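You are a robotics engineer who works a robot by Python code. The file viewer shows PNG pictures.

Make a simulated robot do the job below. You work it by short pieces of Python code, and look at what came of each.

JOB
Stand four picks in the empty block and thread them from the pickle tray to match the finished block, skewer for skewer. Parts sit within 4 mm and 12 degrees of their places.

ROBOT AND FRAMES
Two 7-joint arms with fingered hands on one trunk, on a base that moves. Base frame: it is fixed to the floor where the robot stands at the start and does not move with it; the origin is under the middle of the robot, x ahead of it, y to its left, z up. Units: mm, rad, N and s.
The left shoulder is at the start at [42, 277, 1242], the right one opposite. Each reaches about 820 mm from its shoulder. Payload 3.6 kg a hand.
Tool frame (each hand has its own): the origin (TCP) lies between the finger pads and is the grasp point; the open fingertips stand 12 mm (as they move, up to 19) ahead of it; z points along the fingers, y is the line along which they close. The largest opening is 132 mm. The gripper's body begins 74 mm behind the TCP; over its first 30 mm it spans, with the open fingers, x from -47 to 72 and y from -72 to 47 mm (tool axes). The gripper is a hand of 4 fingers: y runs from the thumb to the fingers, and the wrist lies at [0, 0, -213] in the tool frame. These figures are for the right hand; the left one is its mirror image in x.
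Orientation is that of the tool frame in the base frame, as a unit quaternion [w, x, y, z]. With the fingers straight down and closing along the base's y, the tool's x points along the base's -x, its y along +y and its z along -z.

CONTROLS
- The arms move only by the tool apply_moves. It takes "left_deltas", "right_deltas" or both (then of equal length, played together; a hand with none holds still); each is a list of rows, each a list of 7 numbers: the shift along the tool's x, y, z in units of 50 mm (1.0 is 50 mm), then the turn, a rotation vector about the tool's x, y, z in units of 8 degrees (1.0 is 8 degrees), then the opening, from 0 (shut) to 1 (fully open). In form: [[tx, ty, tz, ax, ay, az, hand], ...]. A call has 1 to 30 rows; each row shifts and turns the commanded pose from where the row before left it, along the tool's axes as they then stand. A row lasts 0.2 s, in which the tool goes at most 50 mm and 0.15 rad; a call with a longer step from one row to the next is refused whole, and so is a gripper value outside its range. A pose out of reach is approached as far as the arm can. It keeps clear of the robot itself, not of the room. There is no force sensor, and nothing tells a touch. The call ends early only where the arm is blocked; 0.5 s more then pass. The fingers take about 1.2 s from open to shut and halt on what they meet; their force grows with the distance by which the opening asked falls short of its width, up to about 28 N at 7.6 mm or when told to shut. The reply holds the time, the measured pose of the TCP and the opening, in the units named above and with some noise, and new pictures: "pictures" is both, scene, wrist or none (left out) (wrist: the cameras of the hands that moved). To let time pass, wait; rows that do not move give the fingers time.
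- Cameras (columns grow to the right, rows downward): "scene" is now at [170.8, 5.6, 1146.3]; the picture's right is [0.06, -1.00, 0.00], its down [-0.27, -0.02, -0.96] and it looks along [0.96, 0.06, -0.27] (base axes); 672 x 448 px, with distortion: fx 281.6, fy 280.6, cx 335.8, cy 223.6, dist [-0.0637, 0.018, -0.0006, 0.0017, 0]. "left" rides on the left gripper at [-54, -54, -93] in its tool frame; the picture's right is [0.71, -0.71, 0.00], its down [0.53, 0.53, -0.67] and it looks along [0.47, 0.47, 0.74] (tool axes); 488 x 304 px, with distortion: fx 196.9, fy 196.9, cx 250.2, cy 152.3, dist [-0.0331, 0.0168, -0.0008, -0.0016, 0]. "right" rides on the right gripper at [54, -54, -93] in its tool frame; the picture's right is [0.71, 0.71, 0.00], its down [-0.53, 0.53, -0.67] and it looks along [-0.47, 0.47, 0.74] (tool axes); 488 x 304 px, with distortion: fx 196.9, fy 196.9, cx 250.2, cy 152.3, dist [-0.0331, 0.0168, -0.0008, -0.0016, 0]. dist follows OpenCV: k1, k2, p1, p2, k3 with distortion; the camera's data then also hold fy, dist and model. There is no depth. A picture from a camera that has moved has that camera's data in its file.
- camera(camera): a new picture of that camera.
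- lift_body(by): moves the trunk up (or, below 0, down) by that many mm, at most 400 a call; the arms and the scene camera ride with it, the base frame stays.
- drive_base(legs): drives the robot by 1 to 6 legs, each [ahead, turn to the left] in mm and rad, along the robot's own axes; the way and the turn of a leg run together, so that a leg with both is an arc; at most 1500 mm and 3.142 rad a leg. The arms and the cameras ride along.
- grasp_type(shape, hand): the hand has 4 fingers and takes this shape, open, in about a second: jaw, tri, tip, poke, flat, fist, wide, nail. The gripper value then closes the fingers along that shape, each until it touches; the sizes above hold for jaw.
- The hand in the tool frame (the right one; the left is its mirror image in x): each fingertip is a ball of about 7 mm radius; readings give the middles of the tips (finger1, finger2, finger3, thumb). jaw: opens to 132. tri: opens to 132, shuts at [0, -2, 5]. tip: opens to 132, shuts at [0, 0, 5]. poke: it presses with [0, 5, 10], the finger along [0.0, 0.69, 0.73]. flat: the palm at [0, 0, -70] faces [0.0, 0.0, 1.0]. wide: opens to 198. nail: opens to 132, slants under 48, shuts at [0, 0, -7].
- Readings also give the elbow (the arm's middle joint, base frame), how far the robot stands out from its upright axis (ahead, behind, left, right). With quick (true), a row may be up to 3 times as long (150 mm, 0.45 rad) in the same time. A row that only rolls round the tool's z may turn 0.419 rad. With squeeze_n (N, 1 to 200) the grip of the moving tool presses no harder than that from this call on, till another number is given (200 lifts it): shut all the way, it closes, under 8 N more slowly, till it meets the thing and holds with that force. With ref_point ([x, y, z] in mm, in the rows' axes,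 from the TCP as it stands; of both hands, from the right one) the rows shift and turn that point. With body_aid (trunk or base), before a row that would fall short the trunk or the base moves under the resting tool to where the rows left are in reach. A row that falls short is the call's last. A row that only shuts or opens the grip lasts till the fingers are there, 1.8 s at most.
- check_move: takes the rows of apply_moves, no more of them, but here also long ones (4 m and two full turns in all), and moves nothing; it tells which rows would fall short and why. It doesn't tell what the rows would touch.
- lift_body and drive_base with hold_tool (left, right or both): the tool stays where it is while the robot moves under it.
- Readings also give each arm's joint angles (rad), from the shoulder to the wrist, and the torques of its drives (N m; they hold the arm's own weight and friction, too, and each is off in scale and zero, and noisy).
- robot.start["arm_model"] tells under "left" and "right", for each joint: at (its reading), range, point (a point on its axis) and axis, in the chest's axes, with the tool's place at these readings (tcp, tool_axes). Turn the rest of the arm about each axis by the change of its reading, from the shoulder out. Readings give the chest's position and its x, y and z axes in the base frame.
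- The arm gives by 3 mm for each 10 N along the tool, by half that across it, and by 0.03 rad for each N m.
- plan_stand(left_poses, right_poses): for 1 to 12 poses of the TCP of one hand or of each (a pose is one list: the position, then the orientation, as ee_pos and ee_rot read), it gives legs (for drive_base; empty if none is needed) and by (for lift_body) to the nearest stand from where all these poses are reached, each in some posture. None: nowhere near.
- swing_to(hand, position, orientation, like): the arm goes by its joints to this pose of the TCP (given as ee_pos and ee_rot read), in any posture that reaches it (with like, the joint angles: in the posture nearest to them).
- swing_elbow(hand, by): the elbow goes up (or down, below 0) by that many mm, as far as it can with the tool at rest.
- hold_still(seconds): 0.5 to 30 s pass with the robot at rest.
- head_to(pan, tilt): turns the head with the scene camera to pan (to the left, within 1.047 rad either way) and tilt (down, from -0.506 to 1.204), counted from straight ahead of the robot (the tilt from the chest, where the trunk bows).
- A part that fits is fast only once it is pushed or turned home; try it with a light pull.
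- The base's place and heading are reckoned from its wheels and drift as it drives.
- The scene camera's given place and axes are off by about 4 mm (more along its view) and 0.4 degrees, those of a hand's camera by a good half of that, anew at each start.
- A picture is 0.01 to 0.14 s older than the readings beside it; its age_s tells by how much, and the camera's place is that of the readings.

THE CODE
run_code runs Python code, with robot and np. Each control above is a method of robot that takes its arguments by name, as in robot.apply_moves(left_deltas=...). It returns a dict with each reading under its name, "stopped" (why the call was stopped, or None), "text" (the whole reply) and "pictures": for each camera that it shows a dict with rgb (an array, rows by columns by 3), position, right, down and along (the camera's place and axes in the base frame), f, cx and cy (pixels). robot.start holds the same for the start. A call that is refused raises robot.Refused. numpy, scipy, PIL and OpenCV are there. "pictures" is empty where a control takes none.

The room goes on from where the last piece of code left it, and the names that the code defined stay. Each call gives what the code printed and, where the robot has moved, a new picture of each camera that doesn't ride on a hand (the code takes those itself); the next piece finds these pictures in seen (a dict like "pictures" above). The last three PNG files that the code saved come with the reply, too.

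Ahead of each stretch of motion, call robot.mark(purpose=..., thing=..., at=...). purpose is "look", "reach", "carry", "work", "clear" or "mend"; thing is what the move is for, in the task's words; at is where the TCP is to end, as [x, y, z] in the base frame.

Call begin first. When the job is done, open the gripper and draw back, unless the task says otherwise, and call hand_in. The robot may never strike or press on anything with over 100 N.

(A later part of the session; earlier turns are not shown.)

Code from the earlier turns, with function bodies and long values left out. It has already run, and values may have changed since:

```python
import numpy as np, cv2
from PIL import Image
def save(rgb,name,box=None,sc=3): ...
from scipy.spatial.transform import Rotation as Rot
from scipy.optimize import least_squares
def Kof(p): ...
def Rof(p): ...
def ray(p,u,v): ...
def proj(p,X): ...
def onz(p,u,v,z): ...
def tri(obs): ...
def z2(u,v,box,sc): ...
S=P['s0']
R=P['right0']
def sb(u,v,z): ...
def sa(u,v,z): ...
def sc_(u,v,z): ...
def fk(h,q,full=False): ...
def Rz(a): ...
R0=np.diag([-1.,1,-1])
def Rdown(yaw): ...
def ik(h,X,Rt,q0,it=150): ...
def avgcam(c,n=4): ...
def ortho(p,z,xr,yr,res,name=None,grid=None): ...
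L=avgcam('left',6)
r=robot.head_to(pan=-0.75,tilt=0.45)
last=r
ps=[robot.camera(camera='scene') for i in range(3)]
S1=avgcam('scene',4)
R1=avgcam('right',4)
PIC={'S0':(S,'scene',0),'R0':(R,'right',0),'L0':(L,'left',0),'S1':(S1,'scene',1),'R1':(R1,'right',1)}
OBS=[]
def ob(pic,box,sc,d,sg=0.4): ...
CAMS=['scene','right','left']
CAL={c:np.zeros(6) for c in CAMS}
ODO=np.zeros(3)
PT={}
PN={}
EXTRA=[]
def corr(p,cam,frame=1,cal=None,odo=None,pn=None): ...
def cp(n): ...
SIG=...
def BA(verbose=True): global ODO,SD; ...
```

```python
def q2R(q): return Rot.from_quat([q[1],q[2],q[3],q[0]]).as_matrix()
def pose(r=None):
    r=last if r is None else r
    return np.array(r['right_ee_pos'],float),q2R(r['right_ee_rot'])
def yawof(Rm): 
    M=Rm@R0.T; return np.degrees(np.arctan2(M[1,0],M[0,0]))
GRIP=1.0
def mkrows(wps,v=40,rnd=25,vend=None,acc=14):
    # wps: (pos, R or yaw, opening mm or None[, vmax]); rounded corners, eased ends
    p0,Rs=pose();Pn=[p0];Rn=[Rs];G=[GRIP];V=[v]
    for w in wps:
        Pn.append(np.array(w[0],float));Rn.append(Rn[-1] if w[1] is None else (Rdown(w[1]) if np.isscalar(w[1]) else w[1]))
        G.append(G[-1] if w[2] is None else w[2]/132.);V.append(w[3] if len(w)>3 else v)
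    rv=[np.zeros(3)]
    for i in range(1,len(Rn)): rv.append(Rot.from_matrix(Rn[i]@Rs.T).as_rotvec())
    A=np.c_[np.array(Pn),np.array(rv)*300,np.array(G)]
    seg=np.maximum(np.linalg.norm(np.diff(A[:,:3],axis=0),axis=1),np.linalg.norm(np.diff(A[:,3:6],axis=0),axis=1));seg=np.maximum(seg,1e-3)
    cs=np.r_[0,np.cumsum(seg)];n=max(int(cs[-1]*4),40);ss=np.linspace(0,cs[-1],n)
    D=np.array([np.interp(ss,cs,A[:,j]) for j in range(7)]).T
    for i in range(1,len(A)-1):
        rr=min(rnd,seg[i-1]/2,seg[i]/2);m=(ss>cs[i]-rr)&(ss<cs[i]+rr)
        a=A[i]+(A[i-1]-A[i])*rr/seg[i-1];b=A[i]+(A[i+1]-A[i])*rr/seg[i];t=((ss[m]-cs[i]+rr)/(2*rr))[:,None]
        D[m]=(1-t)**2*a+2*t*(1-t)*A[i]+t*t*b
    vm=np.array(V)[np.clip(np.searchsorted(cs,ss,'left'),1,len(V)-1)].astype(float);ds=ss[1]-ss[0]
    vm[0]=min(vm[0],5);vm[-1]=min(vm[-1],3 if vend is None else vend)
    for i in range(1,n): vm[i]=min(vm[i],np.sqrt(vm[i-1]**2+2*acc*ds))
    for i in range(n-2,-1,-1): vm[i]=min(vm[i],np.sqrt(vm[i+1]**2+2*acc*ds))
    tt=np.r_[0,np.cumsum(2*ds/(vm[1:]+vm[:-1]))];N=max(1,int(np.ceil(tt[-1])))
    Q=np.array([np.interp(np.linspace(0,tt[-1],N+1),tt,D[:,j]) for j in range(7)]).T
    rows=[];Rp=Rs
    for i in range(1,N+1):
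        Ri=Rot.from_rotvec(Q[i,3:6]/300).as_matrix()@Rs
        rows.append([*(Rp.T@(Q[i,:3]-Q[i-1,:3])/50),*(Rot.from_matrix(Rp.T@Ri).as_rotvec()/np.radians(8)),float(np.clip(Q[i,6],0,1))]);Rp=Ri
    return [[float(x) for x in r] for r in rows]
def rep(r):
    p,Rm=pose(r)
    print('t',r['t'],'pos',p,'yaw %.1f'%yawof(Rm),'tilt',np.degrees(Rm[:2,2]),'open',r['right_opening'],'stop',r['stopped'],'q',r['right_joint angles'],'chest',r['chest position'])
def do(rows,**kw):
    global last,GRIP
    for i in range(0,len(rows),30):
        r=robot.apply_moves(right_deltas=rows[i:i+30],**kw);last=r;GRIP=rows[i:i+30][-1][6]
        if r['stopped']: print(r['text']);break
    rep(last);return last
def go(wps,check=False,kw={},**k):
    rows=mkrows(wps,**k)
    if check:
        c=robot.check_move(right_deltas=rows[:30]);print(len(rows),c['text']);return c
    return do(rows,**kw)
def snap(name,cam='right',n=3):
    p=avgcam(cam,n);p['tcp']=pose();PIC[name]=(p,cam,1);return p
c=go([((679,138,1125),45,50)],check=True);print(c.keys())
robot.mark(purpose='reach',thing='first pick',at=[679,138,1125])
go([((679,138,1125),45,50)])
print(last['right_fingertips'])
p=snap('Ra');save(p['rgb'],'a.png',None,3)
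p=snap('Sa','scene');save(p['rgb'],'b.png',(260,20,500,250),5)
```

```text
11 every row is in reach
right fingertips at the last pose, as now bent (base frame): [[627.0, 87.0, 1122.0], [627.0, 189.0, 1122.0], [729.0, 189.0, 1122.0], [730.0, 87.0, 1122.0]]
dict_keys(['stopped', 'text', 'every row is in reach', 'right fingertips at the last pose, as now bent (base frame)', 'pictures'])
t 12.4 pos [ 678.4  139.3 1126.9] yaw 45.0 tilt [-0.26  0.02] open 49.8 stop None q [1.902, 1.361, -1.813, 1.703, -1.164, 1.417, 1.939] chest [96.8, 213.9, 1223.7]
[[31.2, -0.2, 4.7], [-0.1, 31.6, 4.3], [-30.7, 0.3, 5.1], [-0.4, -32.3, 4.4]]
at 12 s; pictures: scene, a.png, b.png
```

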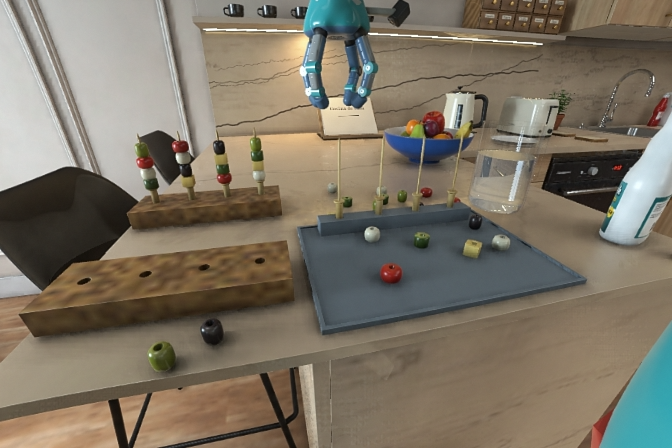

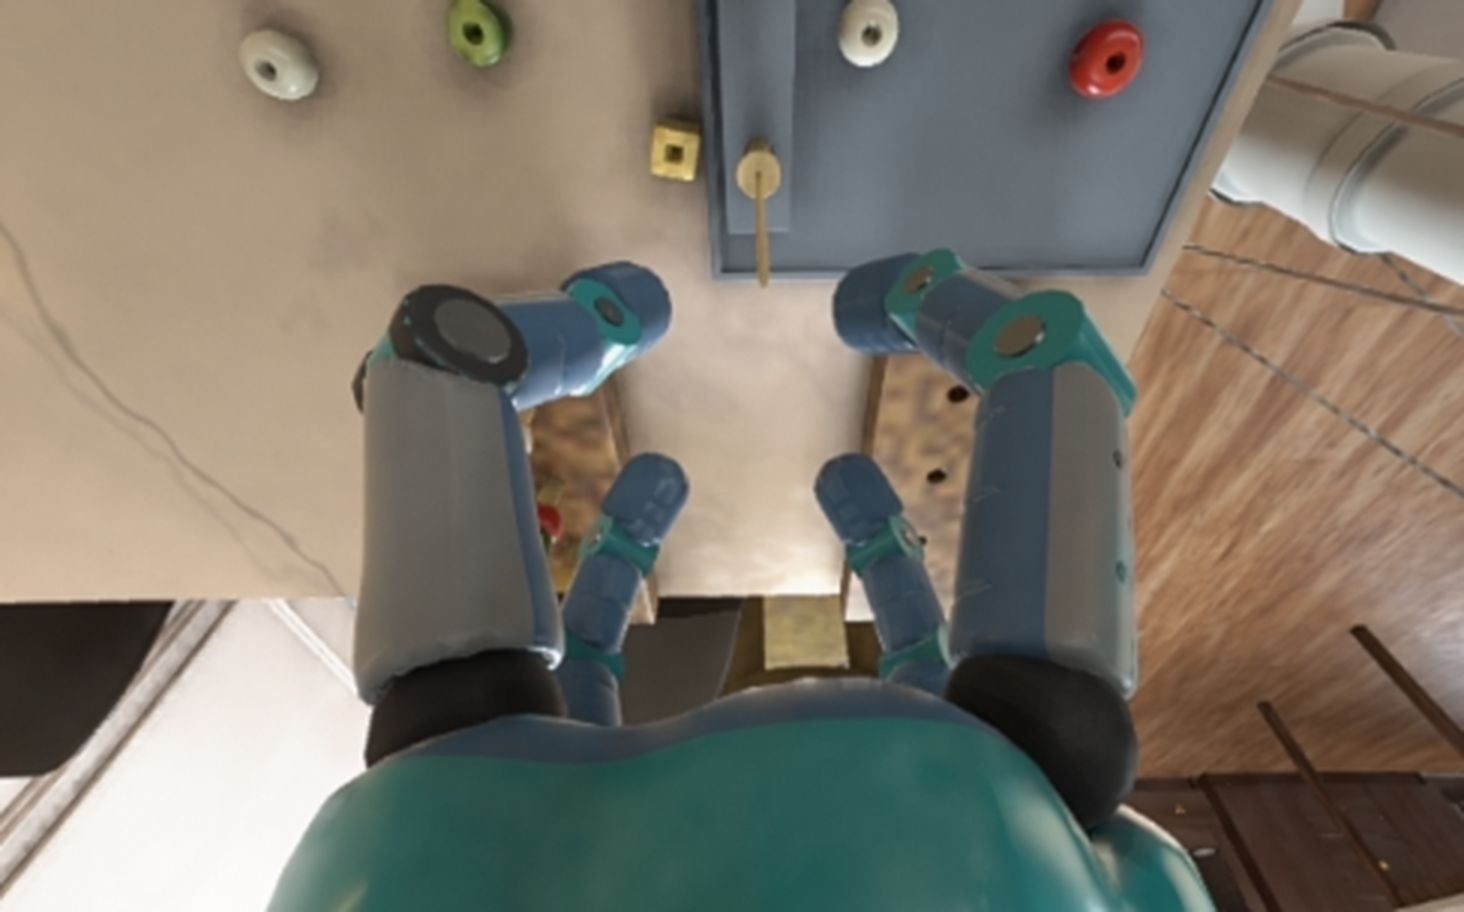

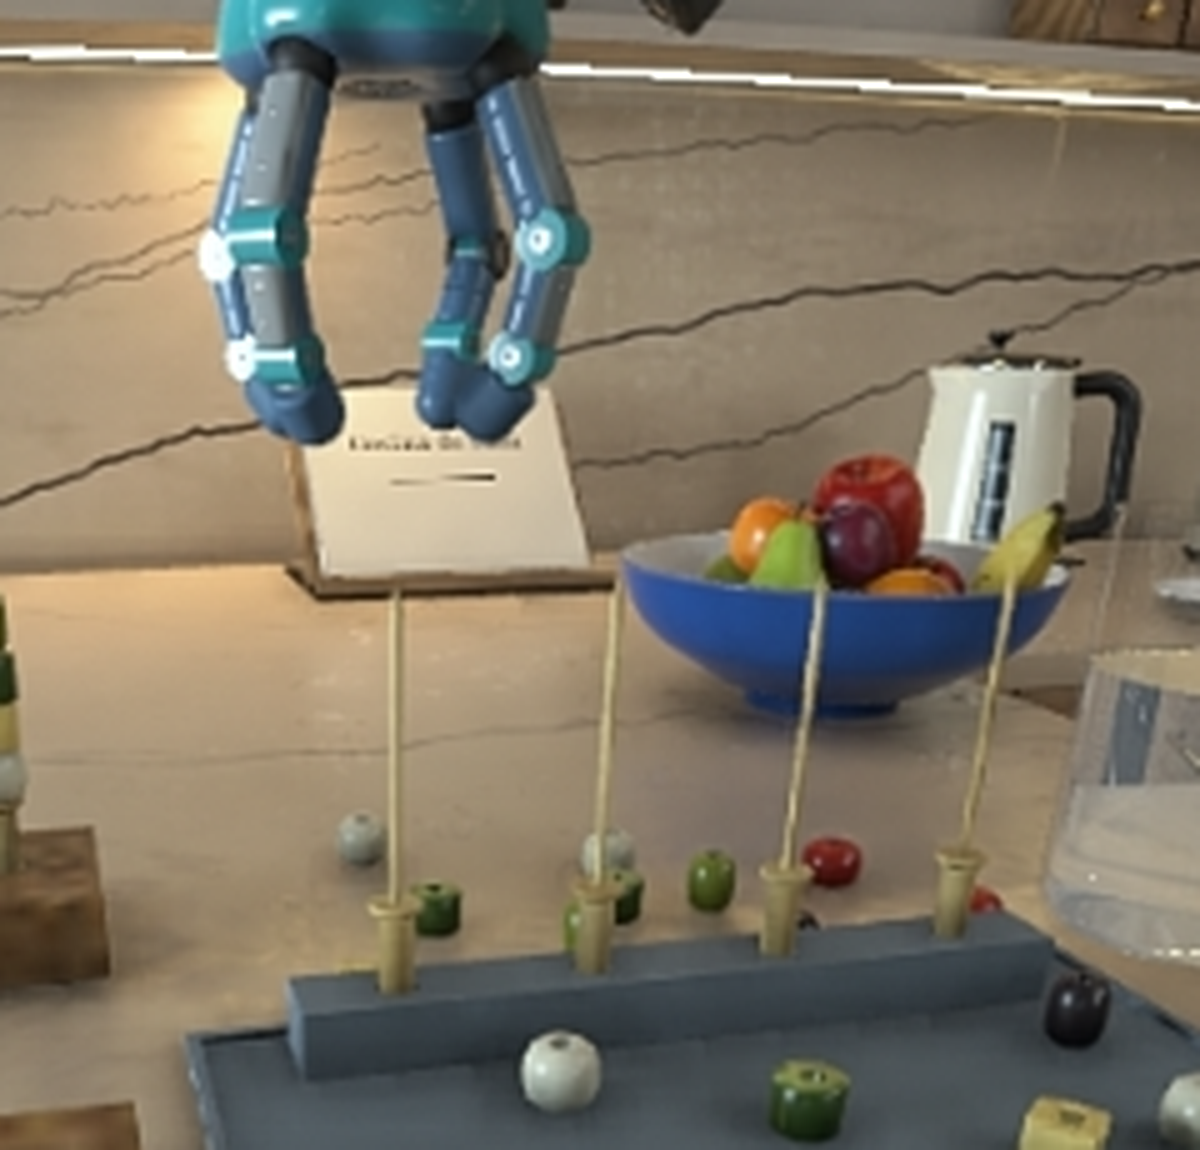

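```python
def crops(items,name,half=14,sc=8,cols=6):
    # items: (pic,label,u,v) ; tiles centred on integer pixel, cross at the given (u,v)
    tiles=[]
    for n,k,u,v in items:
        im=PIC[n][0]['rgb'];W=2*half*sc
        M=np.array([[1/sc,0,u-half],[0,1/sc,v-half]],np.float32)
        t=cv2.warpAffine(im,M,(W,W),flags=cv2.INTER_CUBIC|cv2.WARP_INVERSE_MAP)
        c=W//2
        for a,b in(((c-30,c),(c-14,c)),((c+14,c),(c+30,c)),((c,c-30),(c,c-14)),((c,c+14),(c,c+30))):cv2.line(t,a,b,(255,0,255),1)
        t[c-1:c+1,c-1:c+1]=(255,0,255)
        cv2.putText(t,n+' '+k,(3,14),0,0.5,(0,255,255),1);t[-1]=0;t[:,-1]=0;tiles.append(t)
    while len(tiles)%cols and len(tiles)>cols:tiles.append(np.zeros_like(tiles[0]))
    Image.fromarray(np.vstack([np.hstack(tiles[i:i+cols]) for i in range(0,len(tiles),cols)])).save(name)
ob('Ra',(0,0),3,dict(pt1=(763.5,287),pf1=(759,174),on1=(872,35),tom1=(1115,63),ch2=(674,153),on3=(267,71),gh2=(473,34),h4=(958,395),h3=(936,477),rFL=(790,232),rBL=(728,233),tBL=(712,279),tFL=(1146,274),on3c=(279,64)))
ob('Sa',(260,20),5,dict(pt1=(396,588),pf1=(394,906),pf2=(597,887),pf3=(785,872),pf4=(960,857),on1=(561,1043),gh1=(812,1076),ch1=(1072,1114),rFL=(303,1018),rBL=(288,980),tBL=(184,1036),bBR=(135,1104),fBR=(93,827),on3c=(361,838),go3c=(711,880),tom2c=(832,861),gh2=(436,889)))
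BA()
for k in ('pt1','pf1','h1','h2','h3','h4','ch2','gh2','rBL','tBL','ft4'):print(k,PT[k],SD[k])
print(PN['Sa'],PN['S1'],PIC['Sa'][0]['position'],PIC['Sa'][0]['along']*100,S1['along']*100)
crops([(o[0],o[1],o[2],o[3]) for o in OBS if o[0] in('Ra','R1')],'a.png')
```

```text
cost 47.083337638913406 n 151
scene [-1.54 -3.1   3.43] [ 0.21 -0.07 -0.25] sd [1.42 2.01 1.33] [0.15 0.14 0.11]
right [ 0.74 -1.07  0.47] [ 0.17 -0.15  0.08] sd [1.25 1.41 1.8 ] [0.13 0.14 0.13]
left [ 1.35 -0.16  0.43] [ 0.04 -0.04 -0.16] sd [1.6  1.59 2.08] [0.18 0.18 0.19]
odo [ 4.64 -1.82] -0.7174928556912554
big [('R1', 'bFL', [-0.2, -1.1])]
pt1 [ 673.86  139.44 1065.71] [1.2  1.3  1.98]
pf1 [673.72 139.93 964.62] [1.26 1.3  2.08]
h1 [553.55 463.07 941.36] [1.23 1.35 2.06]
h2 [554.26 396.81 941.45] [1.21 1.24 2.08]
h3 [555.5  330.93 941.51] [1.18 1.18 2.07]
h4 [556.61 265.4  941.43] [1.23 1.22 2.06]
ch2 [712.1  142.64 923.26] [1.38 1.48 2.78]
gh2 [790.28  97.09 924.33] [1.57 1.44 2.46]
rBL [687.68 174.11 935.24] [1.3  1.31 2.13]
tBL [698.02 209.46 912.59] [1.37 1.29 2.19]
ft4 [ 805.22  269.02 1068.44] [3.68 1.57 2.21]
[ 0.1   0.04 -0.03  0.    0.   -0.  ] [-0.11  0.    0.02  0.    0.    0.  ] [ 250.1  232.6 1130.8] [ 88.15 -18.53 -43.43] [ 88.11 -18.7  -43.43]
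at 12 s; pictures: a.png
```

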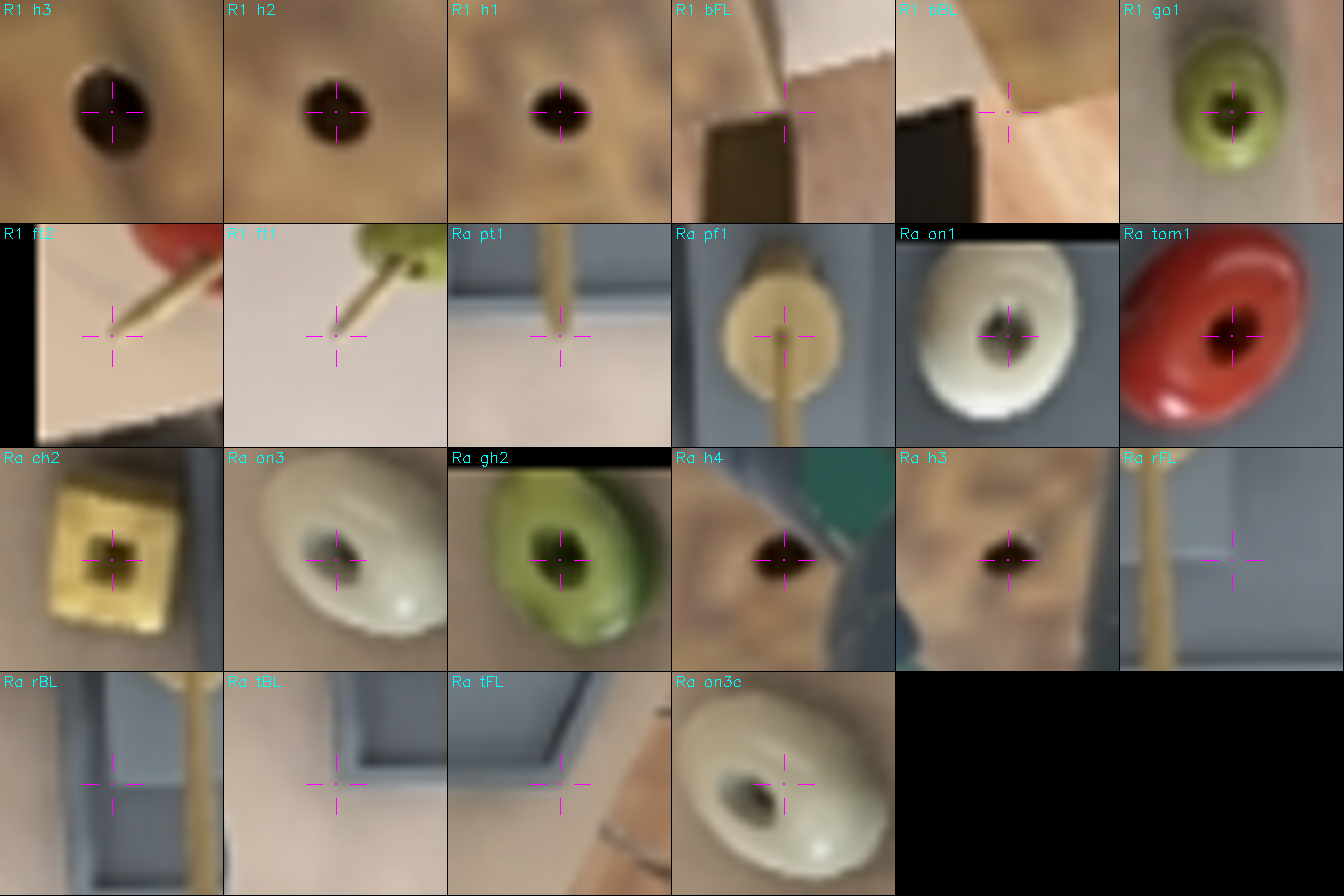

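```python
robot.mark(purpose='reach',thing='first pick',at=[674,140,1012])
go([((673.8,139.7,1075),45,34),((673.8,139.7,1012),45,24)],v=25)
p=snap('Rb');save(p['rgb'],'a.png',None,3)
p=snap('Sb','scene');save(p['rgb'],'b.png',(280,80,420,250),7)
print(last['right_fingertips'])
```

```text
t 14.1 pos [ 673.7  139.9 1012.9] yaw 45.0 tilt [ 0.3  -0.12] open 23.0 stop None q [1.723, 1.307, -1.899, 1.78, -1.307, 1.154, 2.018] chest [95.6, 213.7, 1222.9]
[[18.1, 0.2, 4.6], [-0.6, 16.9, 5.3], [-16.8, -0.1, 4.6], [0.4, -18.1, 4.5]]
at 14 s; pictures: scene, a.png, b.png
```

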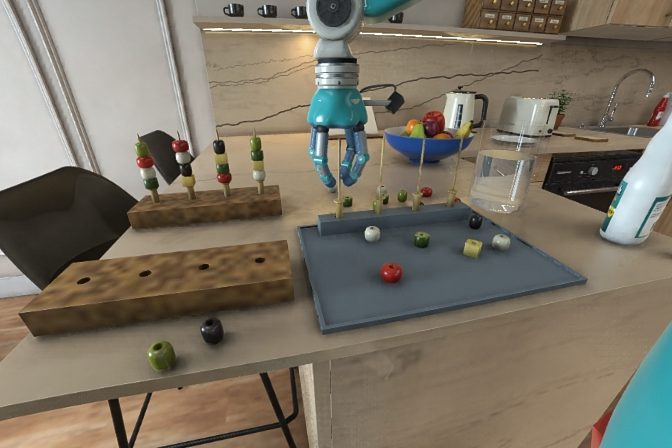

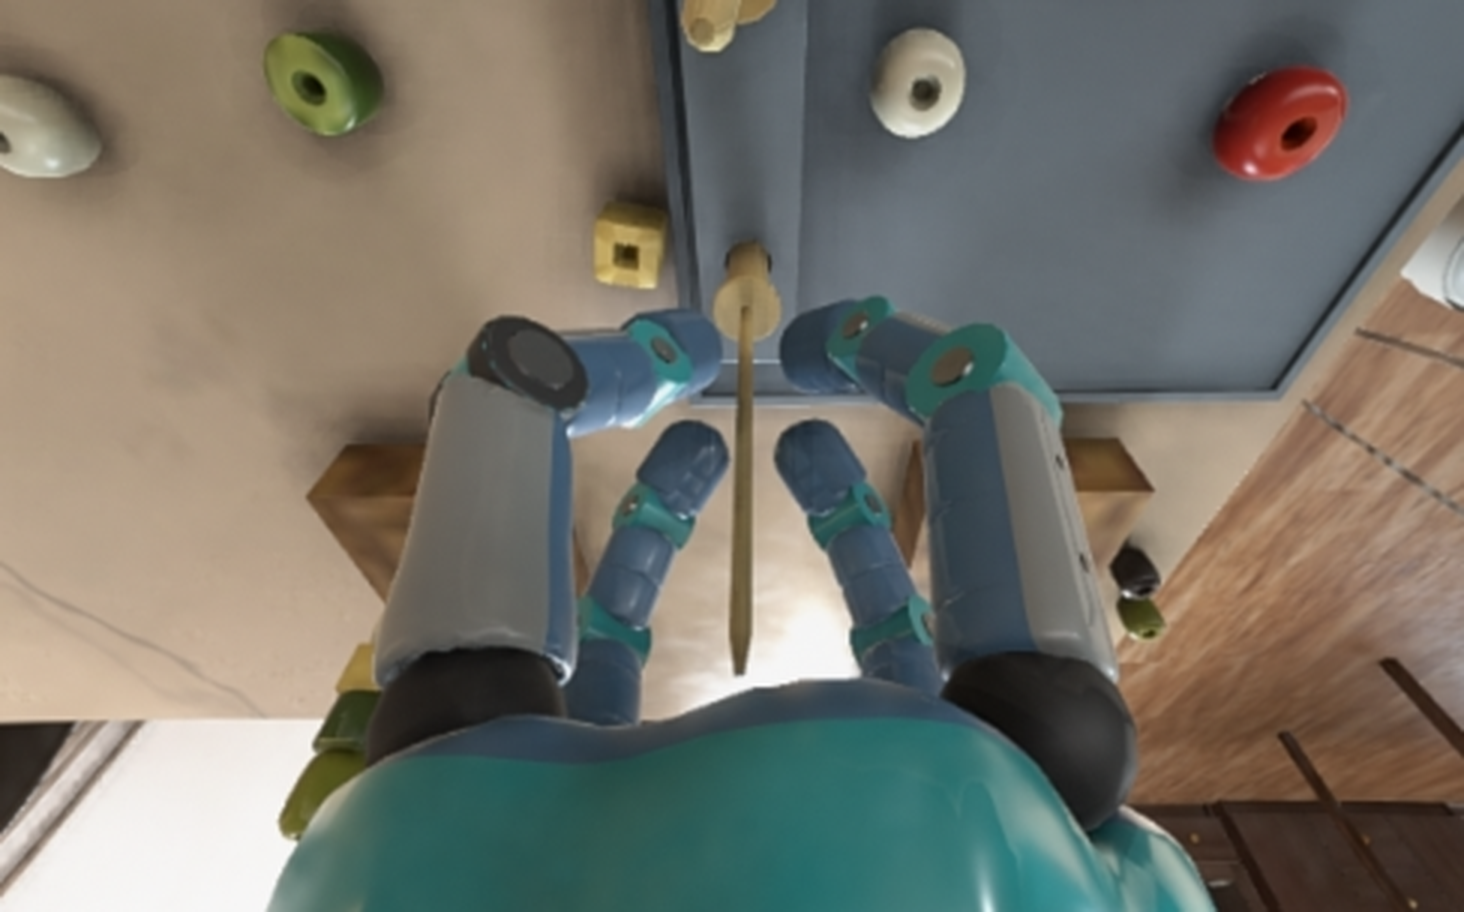

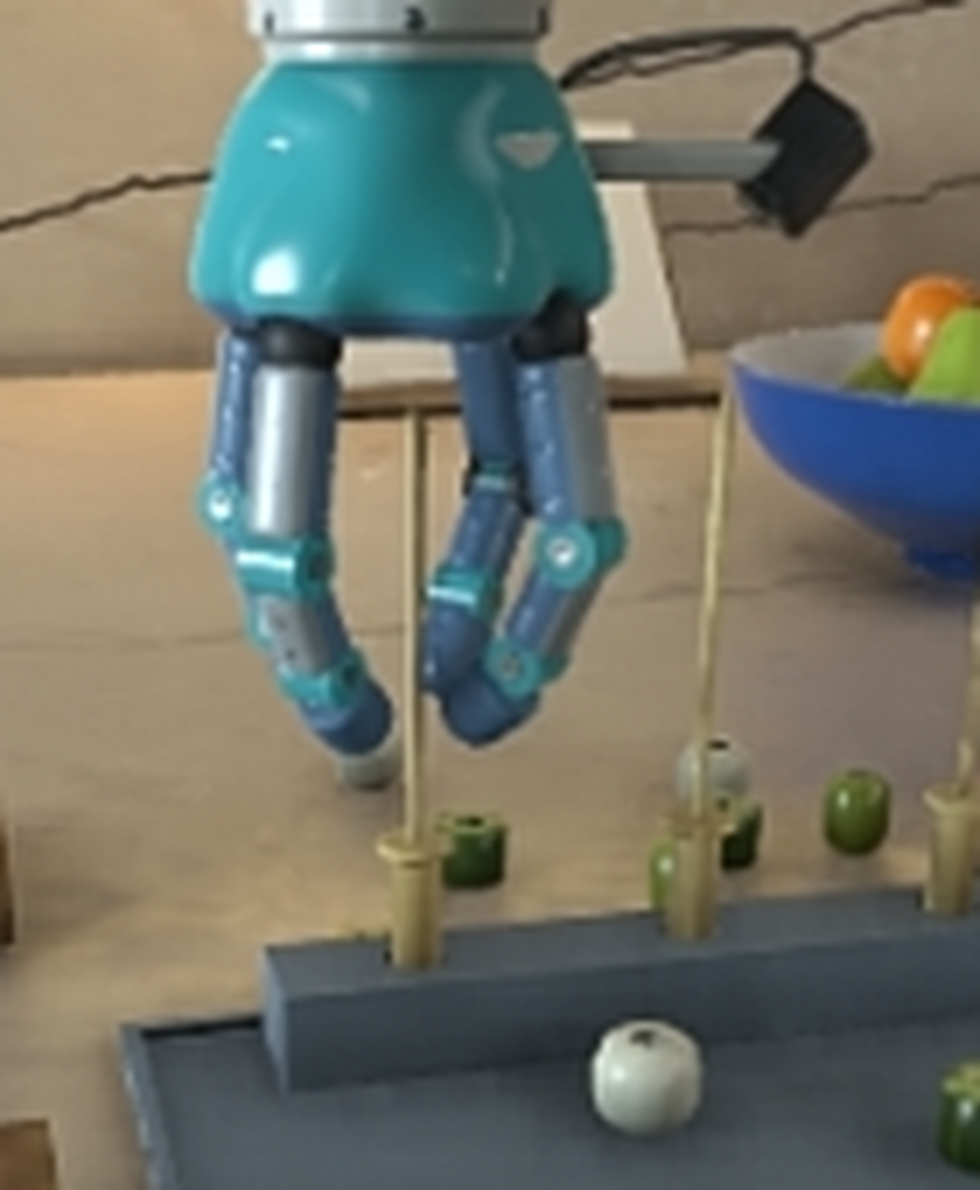

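```python
ob('Rb',(0,0),3,dict(pt1=(740,674),pf1=(747,306),on1=(926,92),tom1=(1299,133),ch2=(626,255),gh2=(310,88),tFL=(1283,401),bFR=(1154,490),fFR=(307,496),go1=(1153,630)))
ob('Sb',(280,80),7,dict(pf1=(412,846),on1=(645,1038),rFL=(285,996),rBL=(265,948),gh2=(472,821),go3c=(857,811),on4=(716,743)))
ob('S1',(0,120),5,dict(fFR=(1403,389)))
BA()
for k in ('pt1','pf1','h1','h4','ch2','gh2'):print(k,PT[k],SD[k])
p0,_=pose()
robot.mark(purpose='reach',thing='first pick',at=[675,140,1012])
rows=mkrows([(p0+[1.1,0,0],None,16)])
rows+= [[0,0,0,0,0,0,0.0]]
do(rows,squeeze_n=15)
p=snap('Rc');save(p['rgb'],'a.png',None,3)
p=snap('Sc','scene');save(p['rgb'],'b.png',(280,80,420,250),7)
print(last['right_fingertips'])
```

```text
cost 129.51604961140418 n 182
scene [-1.29 -2.65  4.01] [ 0.09 -0.12 -0.28] sd [1.4  1.93 1.31] [0.14 0.13 0.1 ]
right [ 0.41 -0.58  0.72] [ 0.07 -0.03 -0.01] sd [1.18 1.36 1.77] [0.12 0.13 0.12]
left [ 1.59 -0.54 -0.47] [ 0.01 -0.02 -0.19] sd [1.61 1.59 2.06] [0.18 0.18 0.19]
odo [ 4.17 -1.2 ] -0.7519621139185267
big [('R1', 'bFL', [-0.2, -1.1]), ('Rb', 'go1', [-0.5, 0.8]), ('S0', 'bFR', [-0.9, 0.2]), ('S1', 'fFR', [-0.8, -12.9])]
pt1 [ 674.52  138.84 1066.12] [1.12 1.26 1.87]
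pf1 [674.47 139.04 964.63] [1.13 1.23 1.95]
h1 [554.13 462.07 941.83] [1.2  1.26 1.93]
h4 [557.28 264.81 941.81] [1.18 1.18 1.93]
ch2 [712.9  141.98 923.73] [1.22 1.42 2.61]
gh2 [790.2   95.94 925.1 ] [1.36 1.34 2.19]
t 15.6 pos [ 675.   138.7 1012.2] yaw 44.9 tilt [ 0.19 -0.17] open 0.0 stop None q [1.721, 1.307, -1.897, 1.772, -1.306, 1.155, 2.009] chest [95.7, 213.6, 1222.9]
[[7.0, -0.4, 5.0], [0.4, 6.4, 5.3], [-5.8, 0.1, 3.3], [-0.2, -5.0, 4.8]]
at 16 s; pictures: scene, a.png, b.png
```

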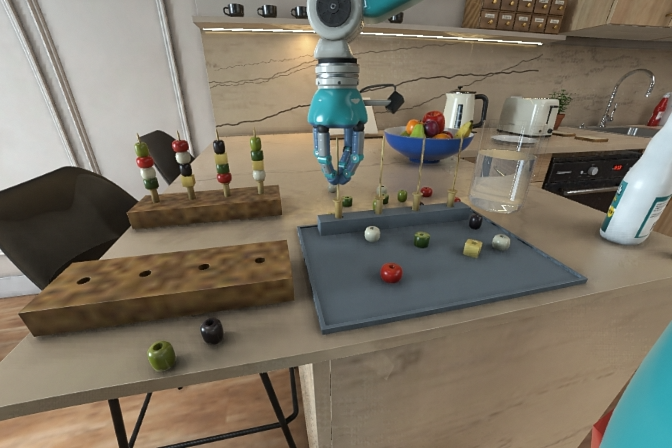

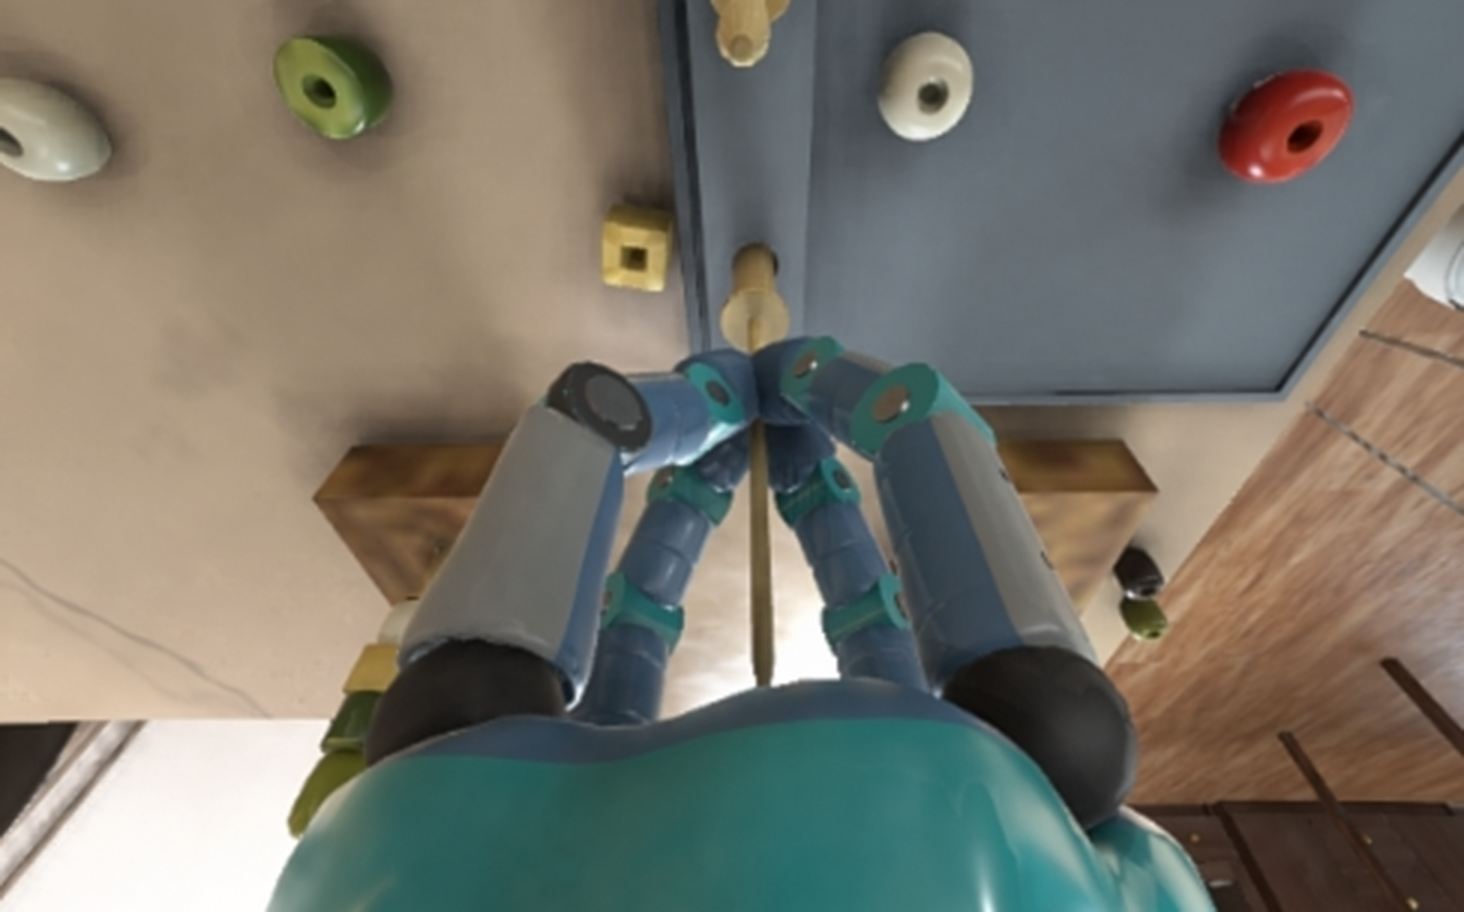

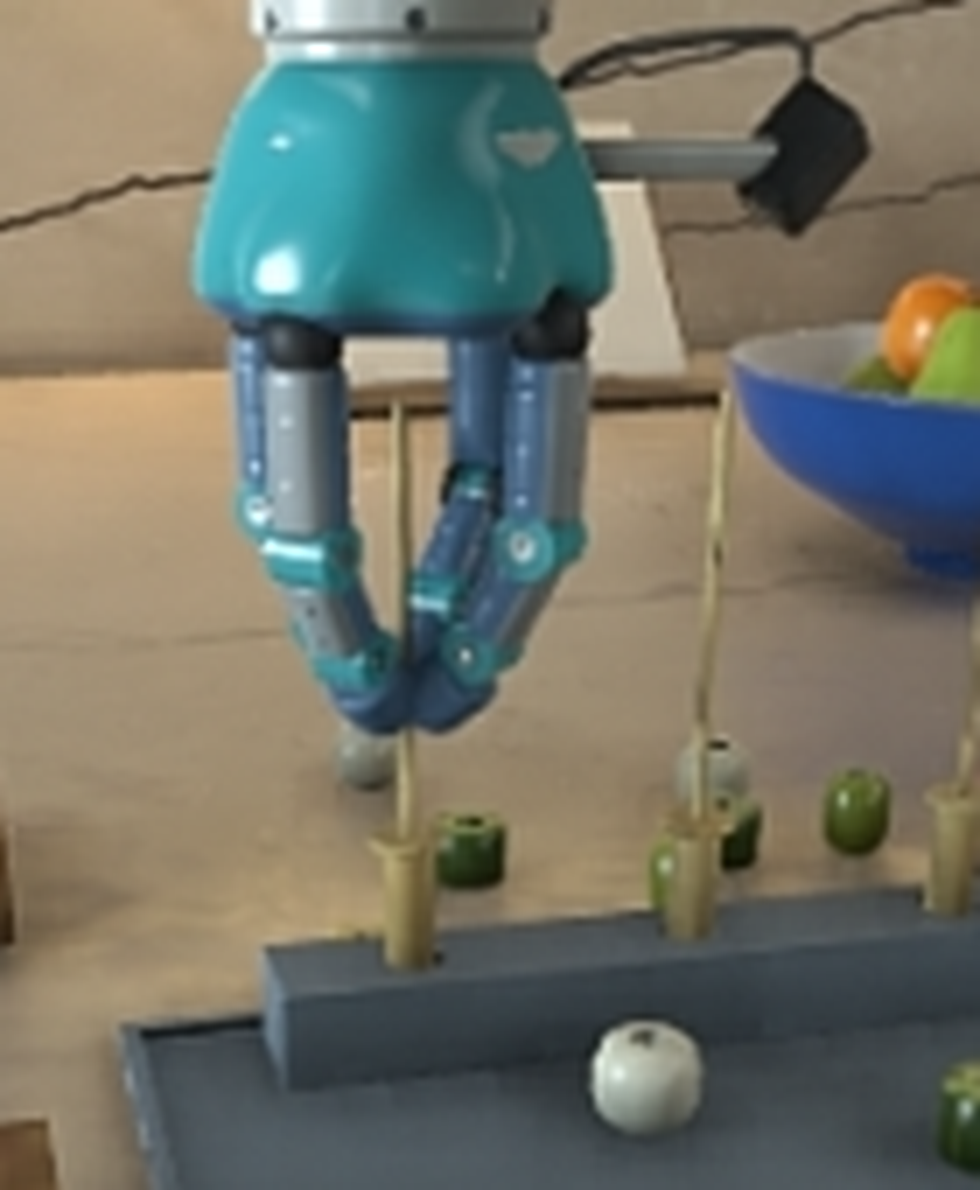

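```python
OBS[:]=[o for o in OBS if (o[0],o[1]) not in(('S1','fFR'),('R1','bFL'),('Rb','go1'))]
p0,_=pose()
robot.mark(purpose='carry',thing='first pick',at=[554,462,1020])
go([(p0+[0,0.8,55],None,0)],v=14)
p=snap('Rd');save(p['rgb'],'a.png',(170,40,330,250),6)
p=snap('Sd','scene');save(p['rgb'],'b.png',(280,70,420,240),7)
print(last['right_fingertips'])
```

```text
t 17.1 pos [ 676.   140.1 1066.6] yaw 44.9 tilt [ 0.15 -0.06] open 0.0 stop None q [1.806, 1.346, -1.847, 1.763, -1.243, 1.283, 1.986] chest [95.7, 213.6, 1222.9]
[[6.1, -0.2, 5.4], [0.4, 6.4, 5.3], [-5.8, 0.1, 3.3], [-0.7, -4.8, 3.9]]
at 17 s; pictures: scene, a.png, b.png
```

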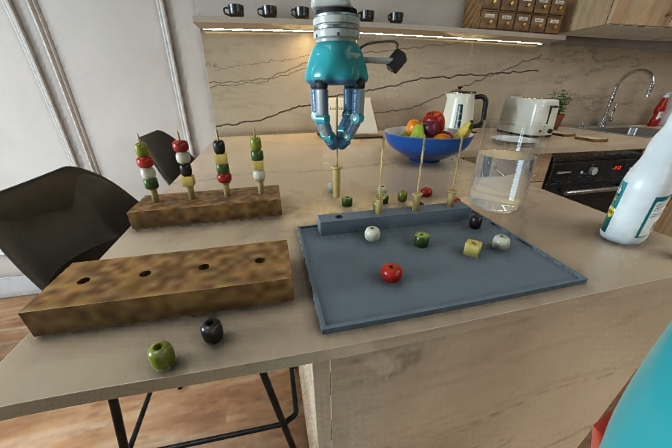

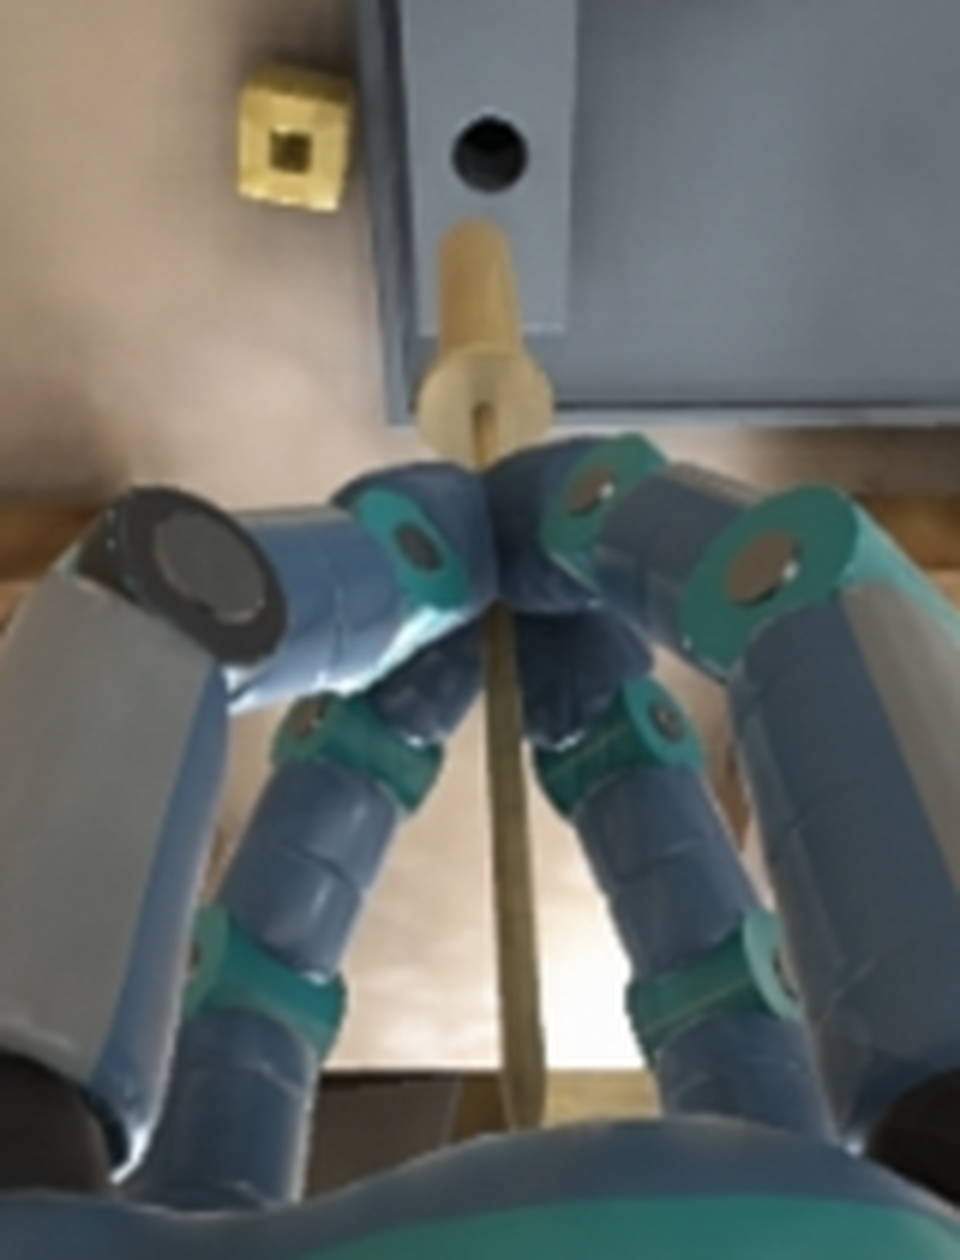

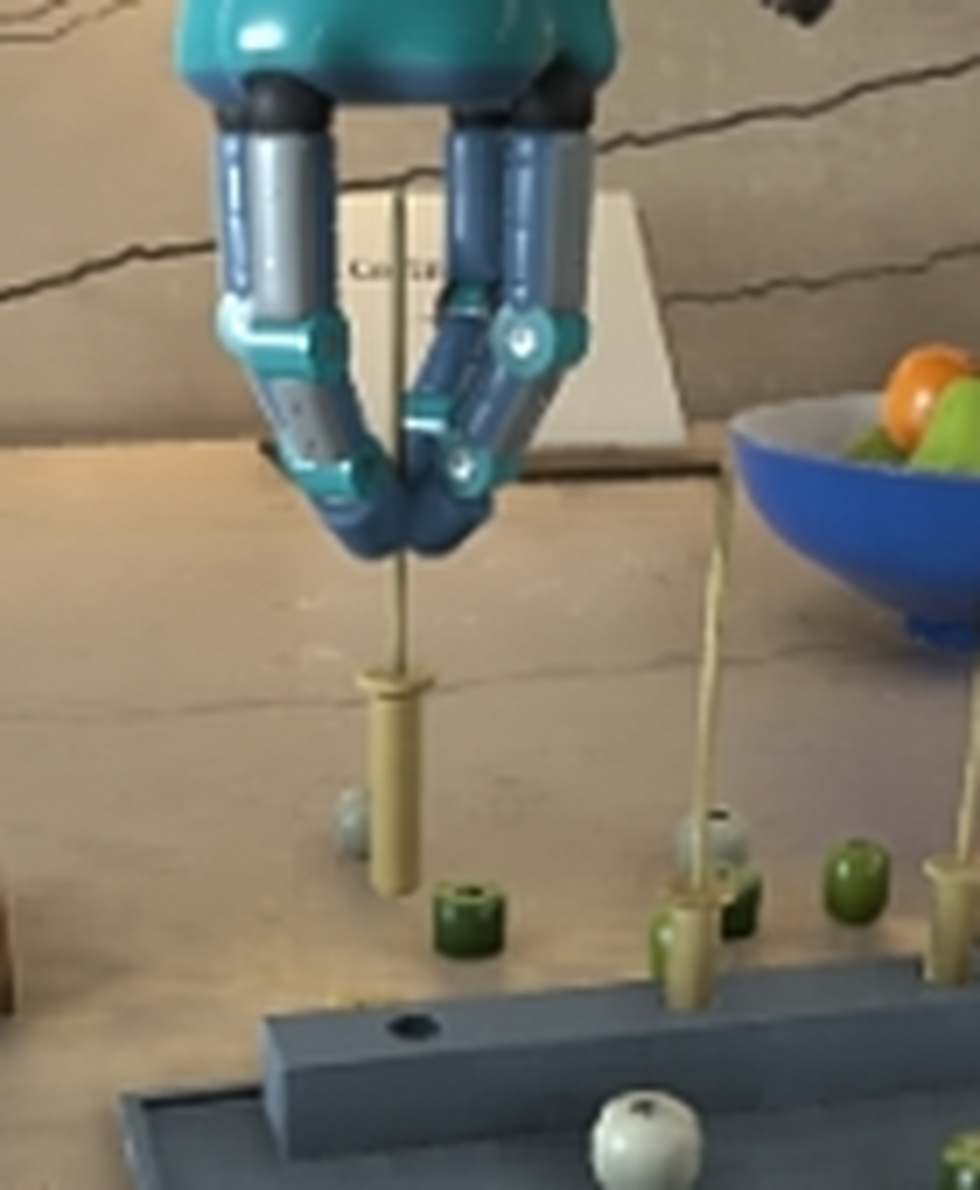

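```python
ob('Rd',(170,40),6,dict(r1=(490,154),ch2=(290,153),rFL=(564,330),rBL=(420,332),tBL=(390,428)))
ob('Sd',(280,70),7,dict(r1=(413,1026),on1=(645,1107),rFL=(285,1067),rBL=(265,1018),gh2=(472,891),go3c=(857,882),on4=(716,814),tBL=(120,1096)))
BA()
def plane(n,a,b):
    q=cp(n);o,d1=ray(q,*a);o,d2=ray(q,*b);nn=np.cross(d1,d2);nn/=np.linalg.norm(nn);return nn,nn@o
def axis(pl1,pl2):
    d=np.cross(pl1[0],pl2[0]);d/=d[2]
    x=np.linalg.solve(np.array([pl1[0],pl2[0],[0,0,1]]),[pl1[1],pl2[1],1000]);return x,d
def online(x,d,n,uv):
    o,e=ray(cp(n),*uv);t=np.linalg.lstsq(np.c_[d,-e],o-x,rcond=None)[0];return x+t[0]*d
hb=lambda u,v:z2(u,v,(170,40),6);sb=lambda u,v:z2(u,v,(280,70),7)
x,d=axis(plane('Rd',hb(476,250),hb(523,1080)),plane('Sd',sb(394,880),sb(399,230)))
B=online(x,d,'Sd',sb(394,884));F=online(x,d,'Sd',sb(396,678));F2=online(x,d,'Rd',hb(484,405))
p0,R_=PIC['Rd'][0]['tcp']
print('bottom',B,'flange',F,F2,'tilt',np.degrees(d[:2]),'tool',R_.T@(B-p0),R_.T@(F-p0), R_.T@(x+d*(p0[2]-5-1000)-p0))
for k in ('r1','h1','h2','h3','h4','pt1','pf1'):print(k,PT[k])
def circ(c,r,n=24): a=np.linspace(0,2*np.pi,n);return np.array(c)+r*np.c_[np.cos(a),np.sin(a),0*a]
for n,c in (('Rd',PT['r1']),('Rd',B),('Rd',F),('R1',PT['h3']),('S1',PT['h4']),('Sd',B)):
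    uv=proj(cp(n),circ(c,5,100));print(n,'px per 10mm',np.ptp(uv,axis=0),'ctr',proj(cp(n),c))
print(hb(476,218),75/6,73/6,137/6,30/3,53/5,49/7)
```

```text
cost 62.85569489345123 n 199
scene [-1.5  -3.2   3.88] [ 0.16 -0.09 -0.23] sd [1.4  1.96 1.31] [0.14 0.13 0.1 ]
right [ 0.94 -0.53  0.68] [ 0.09 -0.03  0.09] sd [1.18 1.36 1.79] [0.12 0.13 0.12]
left [ 1.23 -0.46  0.19] [ 0.   -0.06 -0.15] sd [1.58 1.59 2.06] [0.18 0.18 0.18]
odo [ 4.62 -1.41] -0.7386650187243684
big [('S0', 'bFR', [-0.8, 0.2])]
bottom [676.65 143.79 972.1 ] flange [ 675.09  143.7  1021.15] [ 675.11  143.7  1020.56] tilt [-1.82 -0.11] tool [-2.96  2.4  94.5 ] [-1.84  3.31 45.44] [-0.92  4.06  4.99]
r1 [674.54 139.12 936.11]
h1 [553.88 462.38 941.96]
h2 [554.61 396.29 942.02]
h3 [555.98 330.59 942.04]
h4 [557.14 265.09 941.96]
pt1 [ 674.12  139.31 1066.34]
pf1 [674.32 139.52 964.82]
Rd px per 10mm [9.08 9.36] ctr [251.18  65.43]
Rd px per 10mm [10.21  9.96] ctr [249.    82.65]
Rd px per 10mm [12.64 11.31] ctr [250.43 107.44]
R1 px per 10mm [7.59 8.63] ctr [185.34  26.41]
S1 px per 10mm [8.32 4.49] ctr [258.67 259.83]
Sd px per 10mm [6.16 2.13] ctr [335.85 195.86]
(248.91666666666669, 75.91666666666666) 12.5 12.166666666666666 22.833333333333332 10.0 10.6 7.0
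at 17 s; pictures: none, as the robot has not moved
```

```python
def upright(dt,yaw):
    # hand rotation that makes the tool-frame direction dt (pointing up) vertical
    Rm=Rdown(yaw);w=Rm@dt;w/=np.linalg.norm(w);ax=np.cross(w,[0,0,1.]);return Rot.from_rotvec(ax).as_matrix()@Rm
Bt=R_.T@(B-p0);dt=R_.T@d
Rg=upright(dt,78);tg=PT['h1']+[0,0,28]-Rg@Bt
robot.mark(purpose='carry',thing='first pick',at=[float(v) for v in tg-[0,0,50]])
go([(tg,Rg,0)],v=36)
def view(n,X,half,name,px=900):
    u,v=proj(cp(n),X);u=int(round(u));v=int(round(v));hx,hy=(half,half) if np.isscalar(half) else half
    sc=int(px//(2*max(hx,hy)));box=(u-hx,v-hy,u+hx,v+hy);save(PIC[n][0]['rgb'],name,box,sc);print(n,'box',box[:2],'sc',sc);VB[n]=(box[:2],sc);return box[:2],sc
VB={}
snap('Re');snap('Se','scene')
view('Re',pose()[0]+[0,0,-20],(70,100),'a.png',1200);view('Se',pose()[0]+[0,0,-40],(70,100),'b.png',1200)
save(PIC['Re'][0]['rgb'],'c.png',None,3)
```

```text
t 20.0 pos [ 557.5  460.3 1064. ] yaw 78.2 tilt [-1.24 -1.01] open 1.5 stop None q [1.84, 0.377, -1.669, 1.052, -1.119, 1.405, 1.707] chest [96.5, 213.6, 1222.0]
Re box (180, 23) sc 6
Se box (-15, 111) sc 6
at 20 s; pictures: scene, a.png, b.png, c.png
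```

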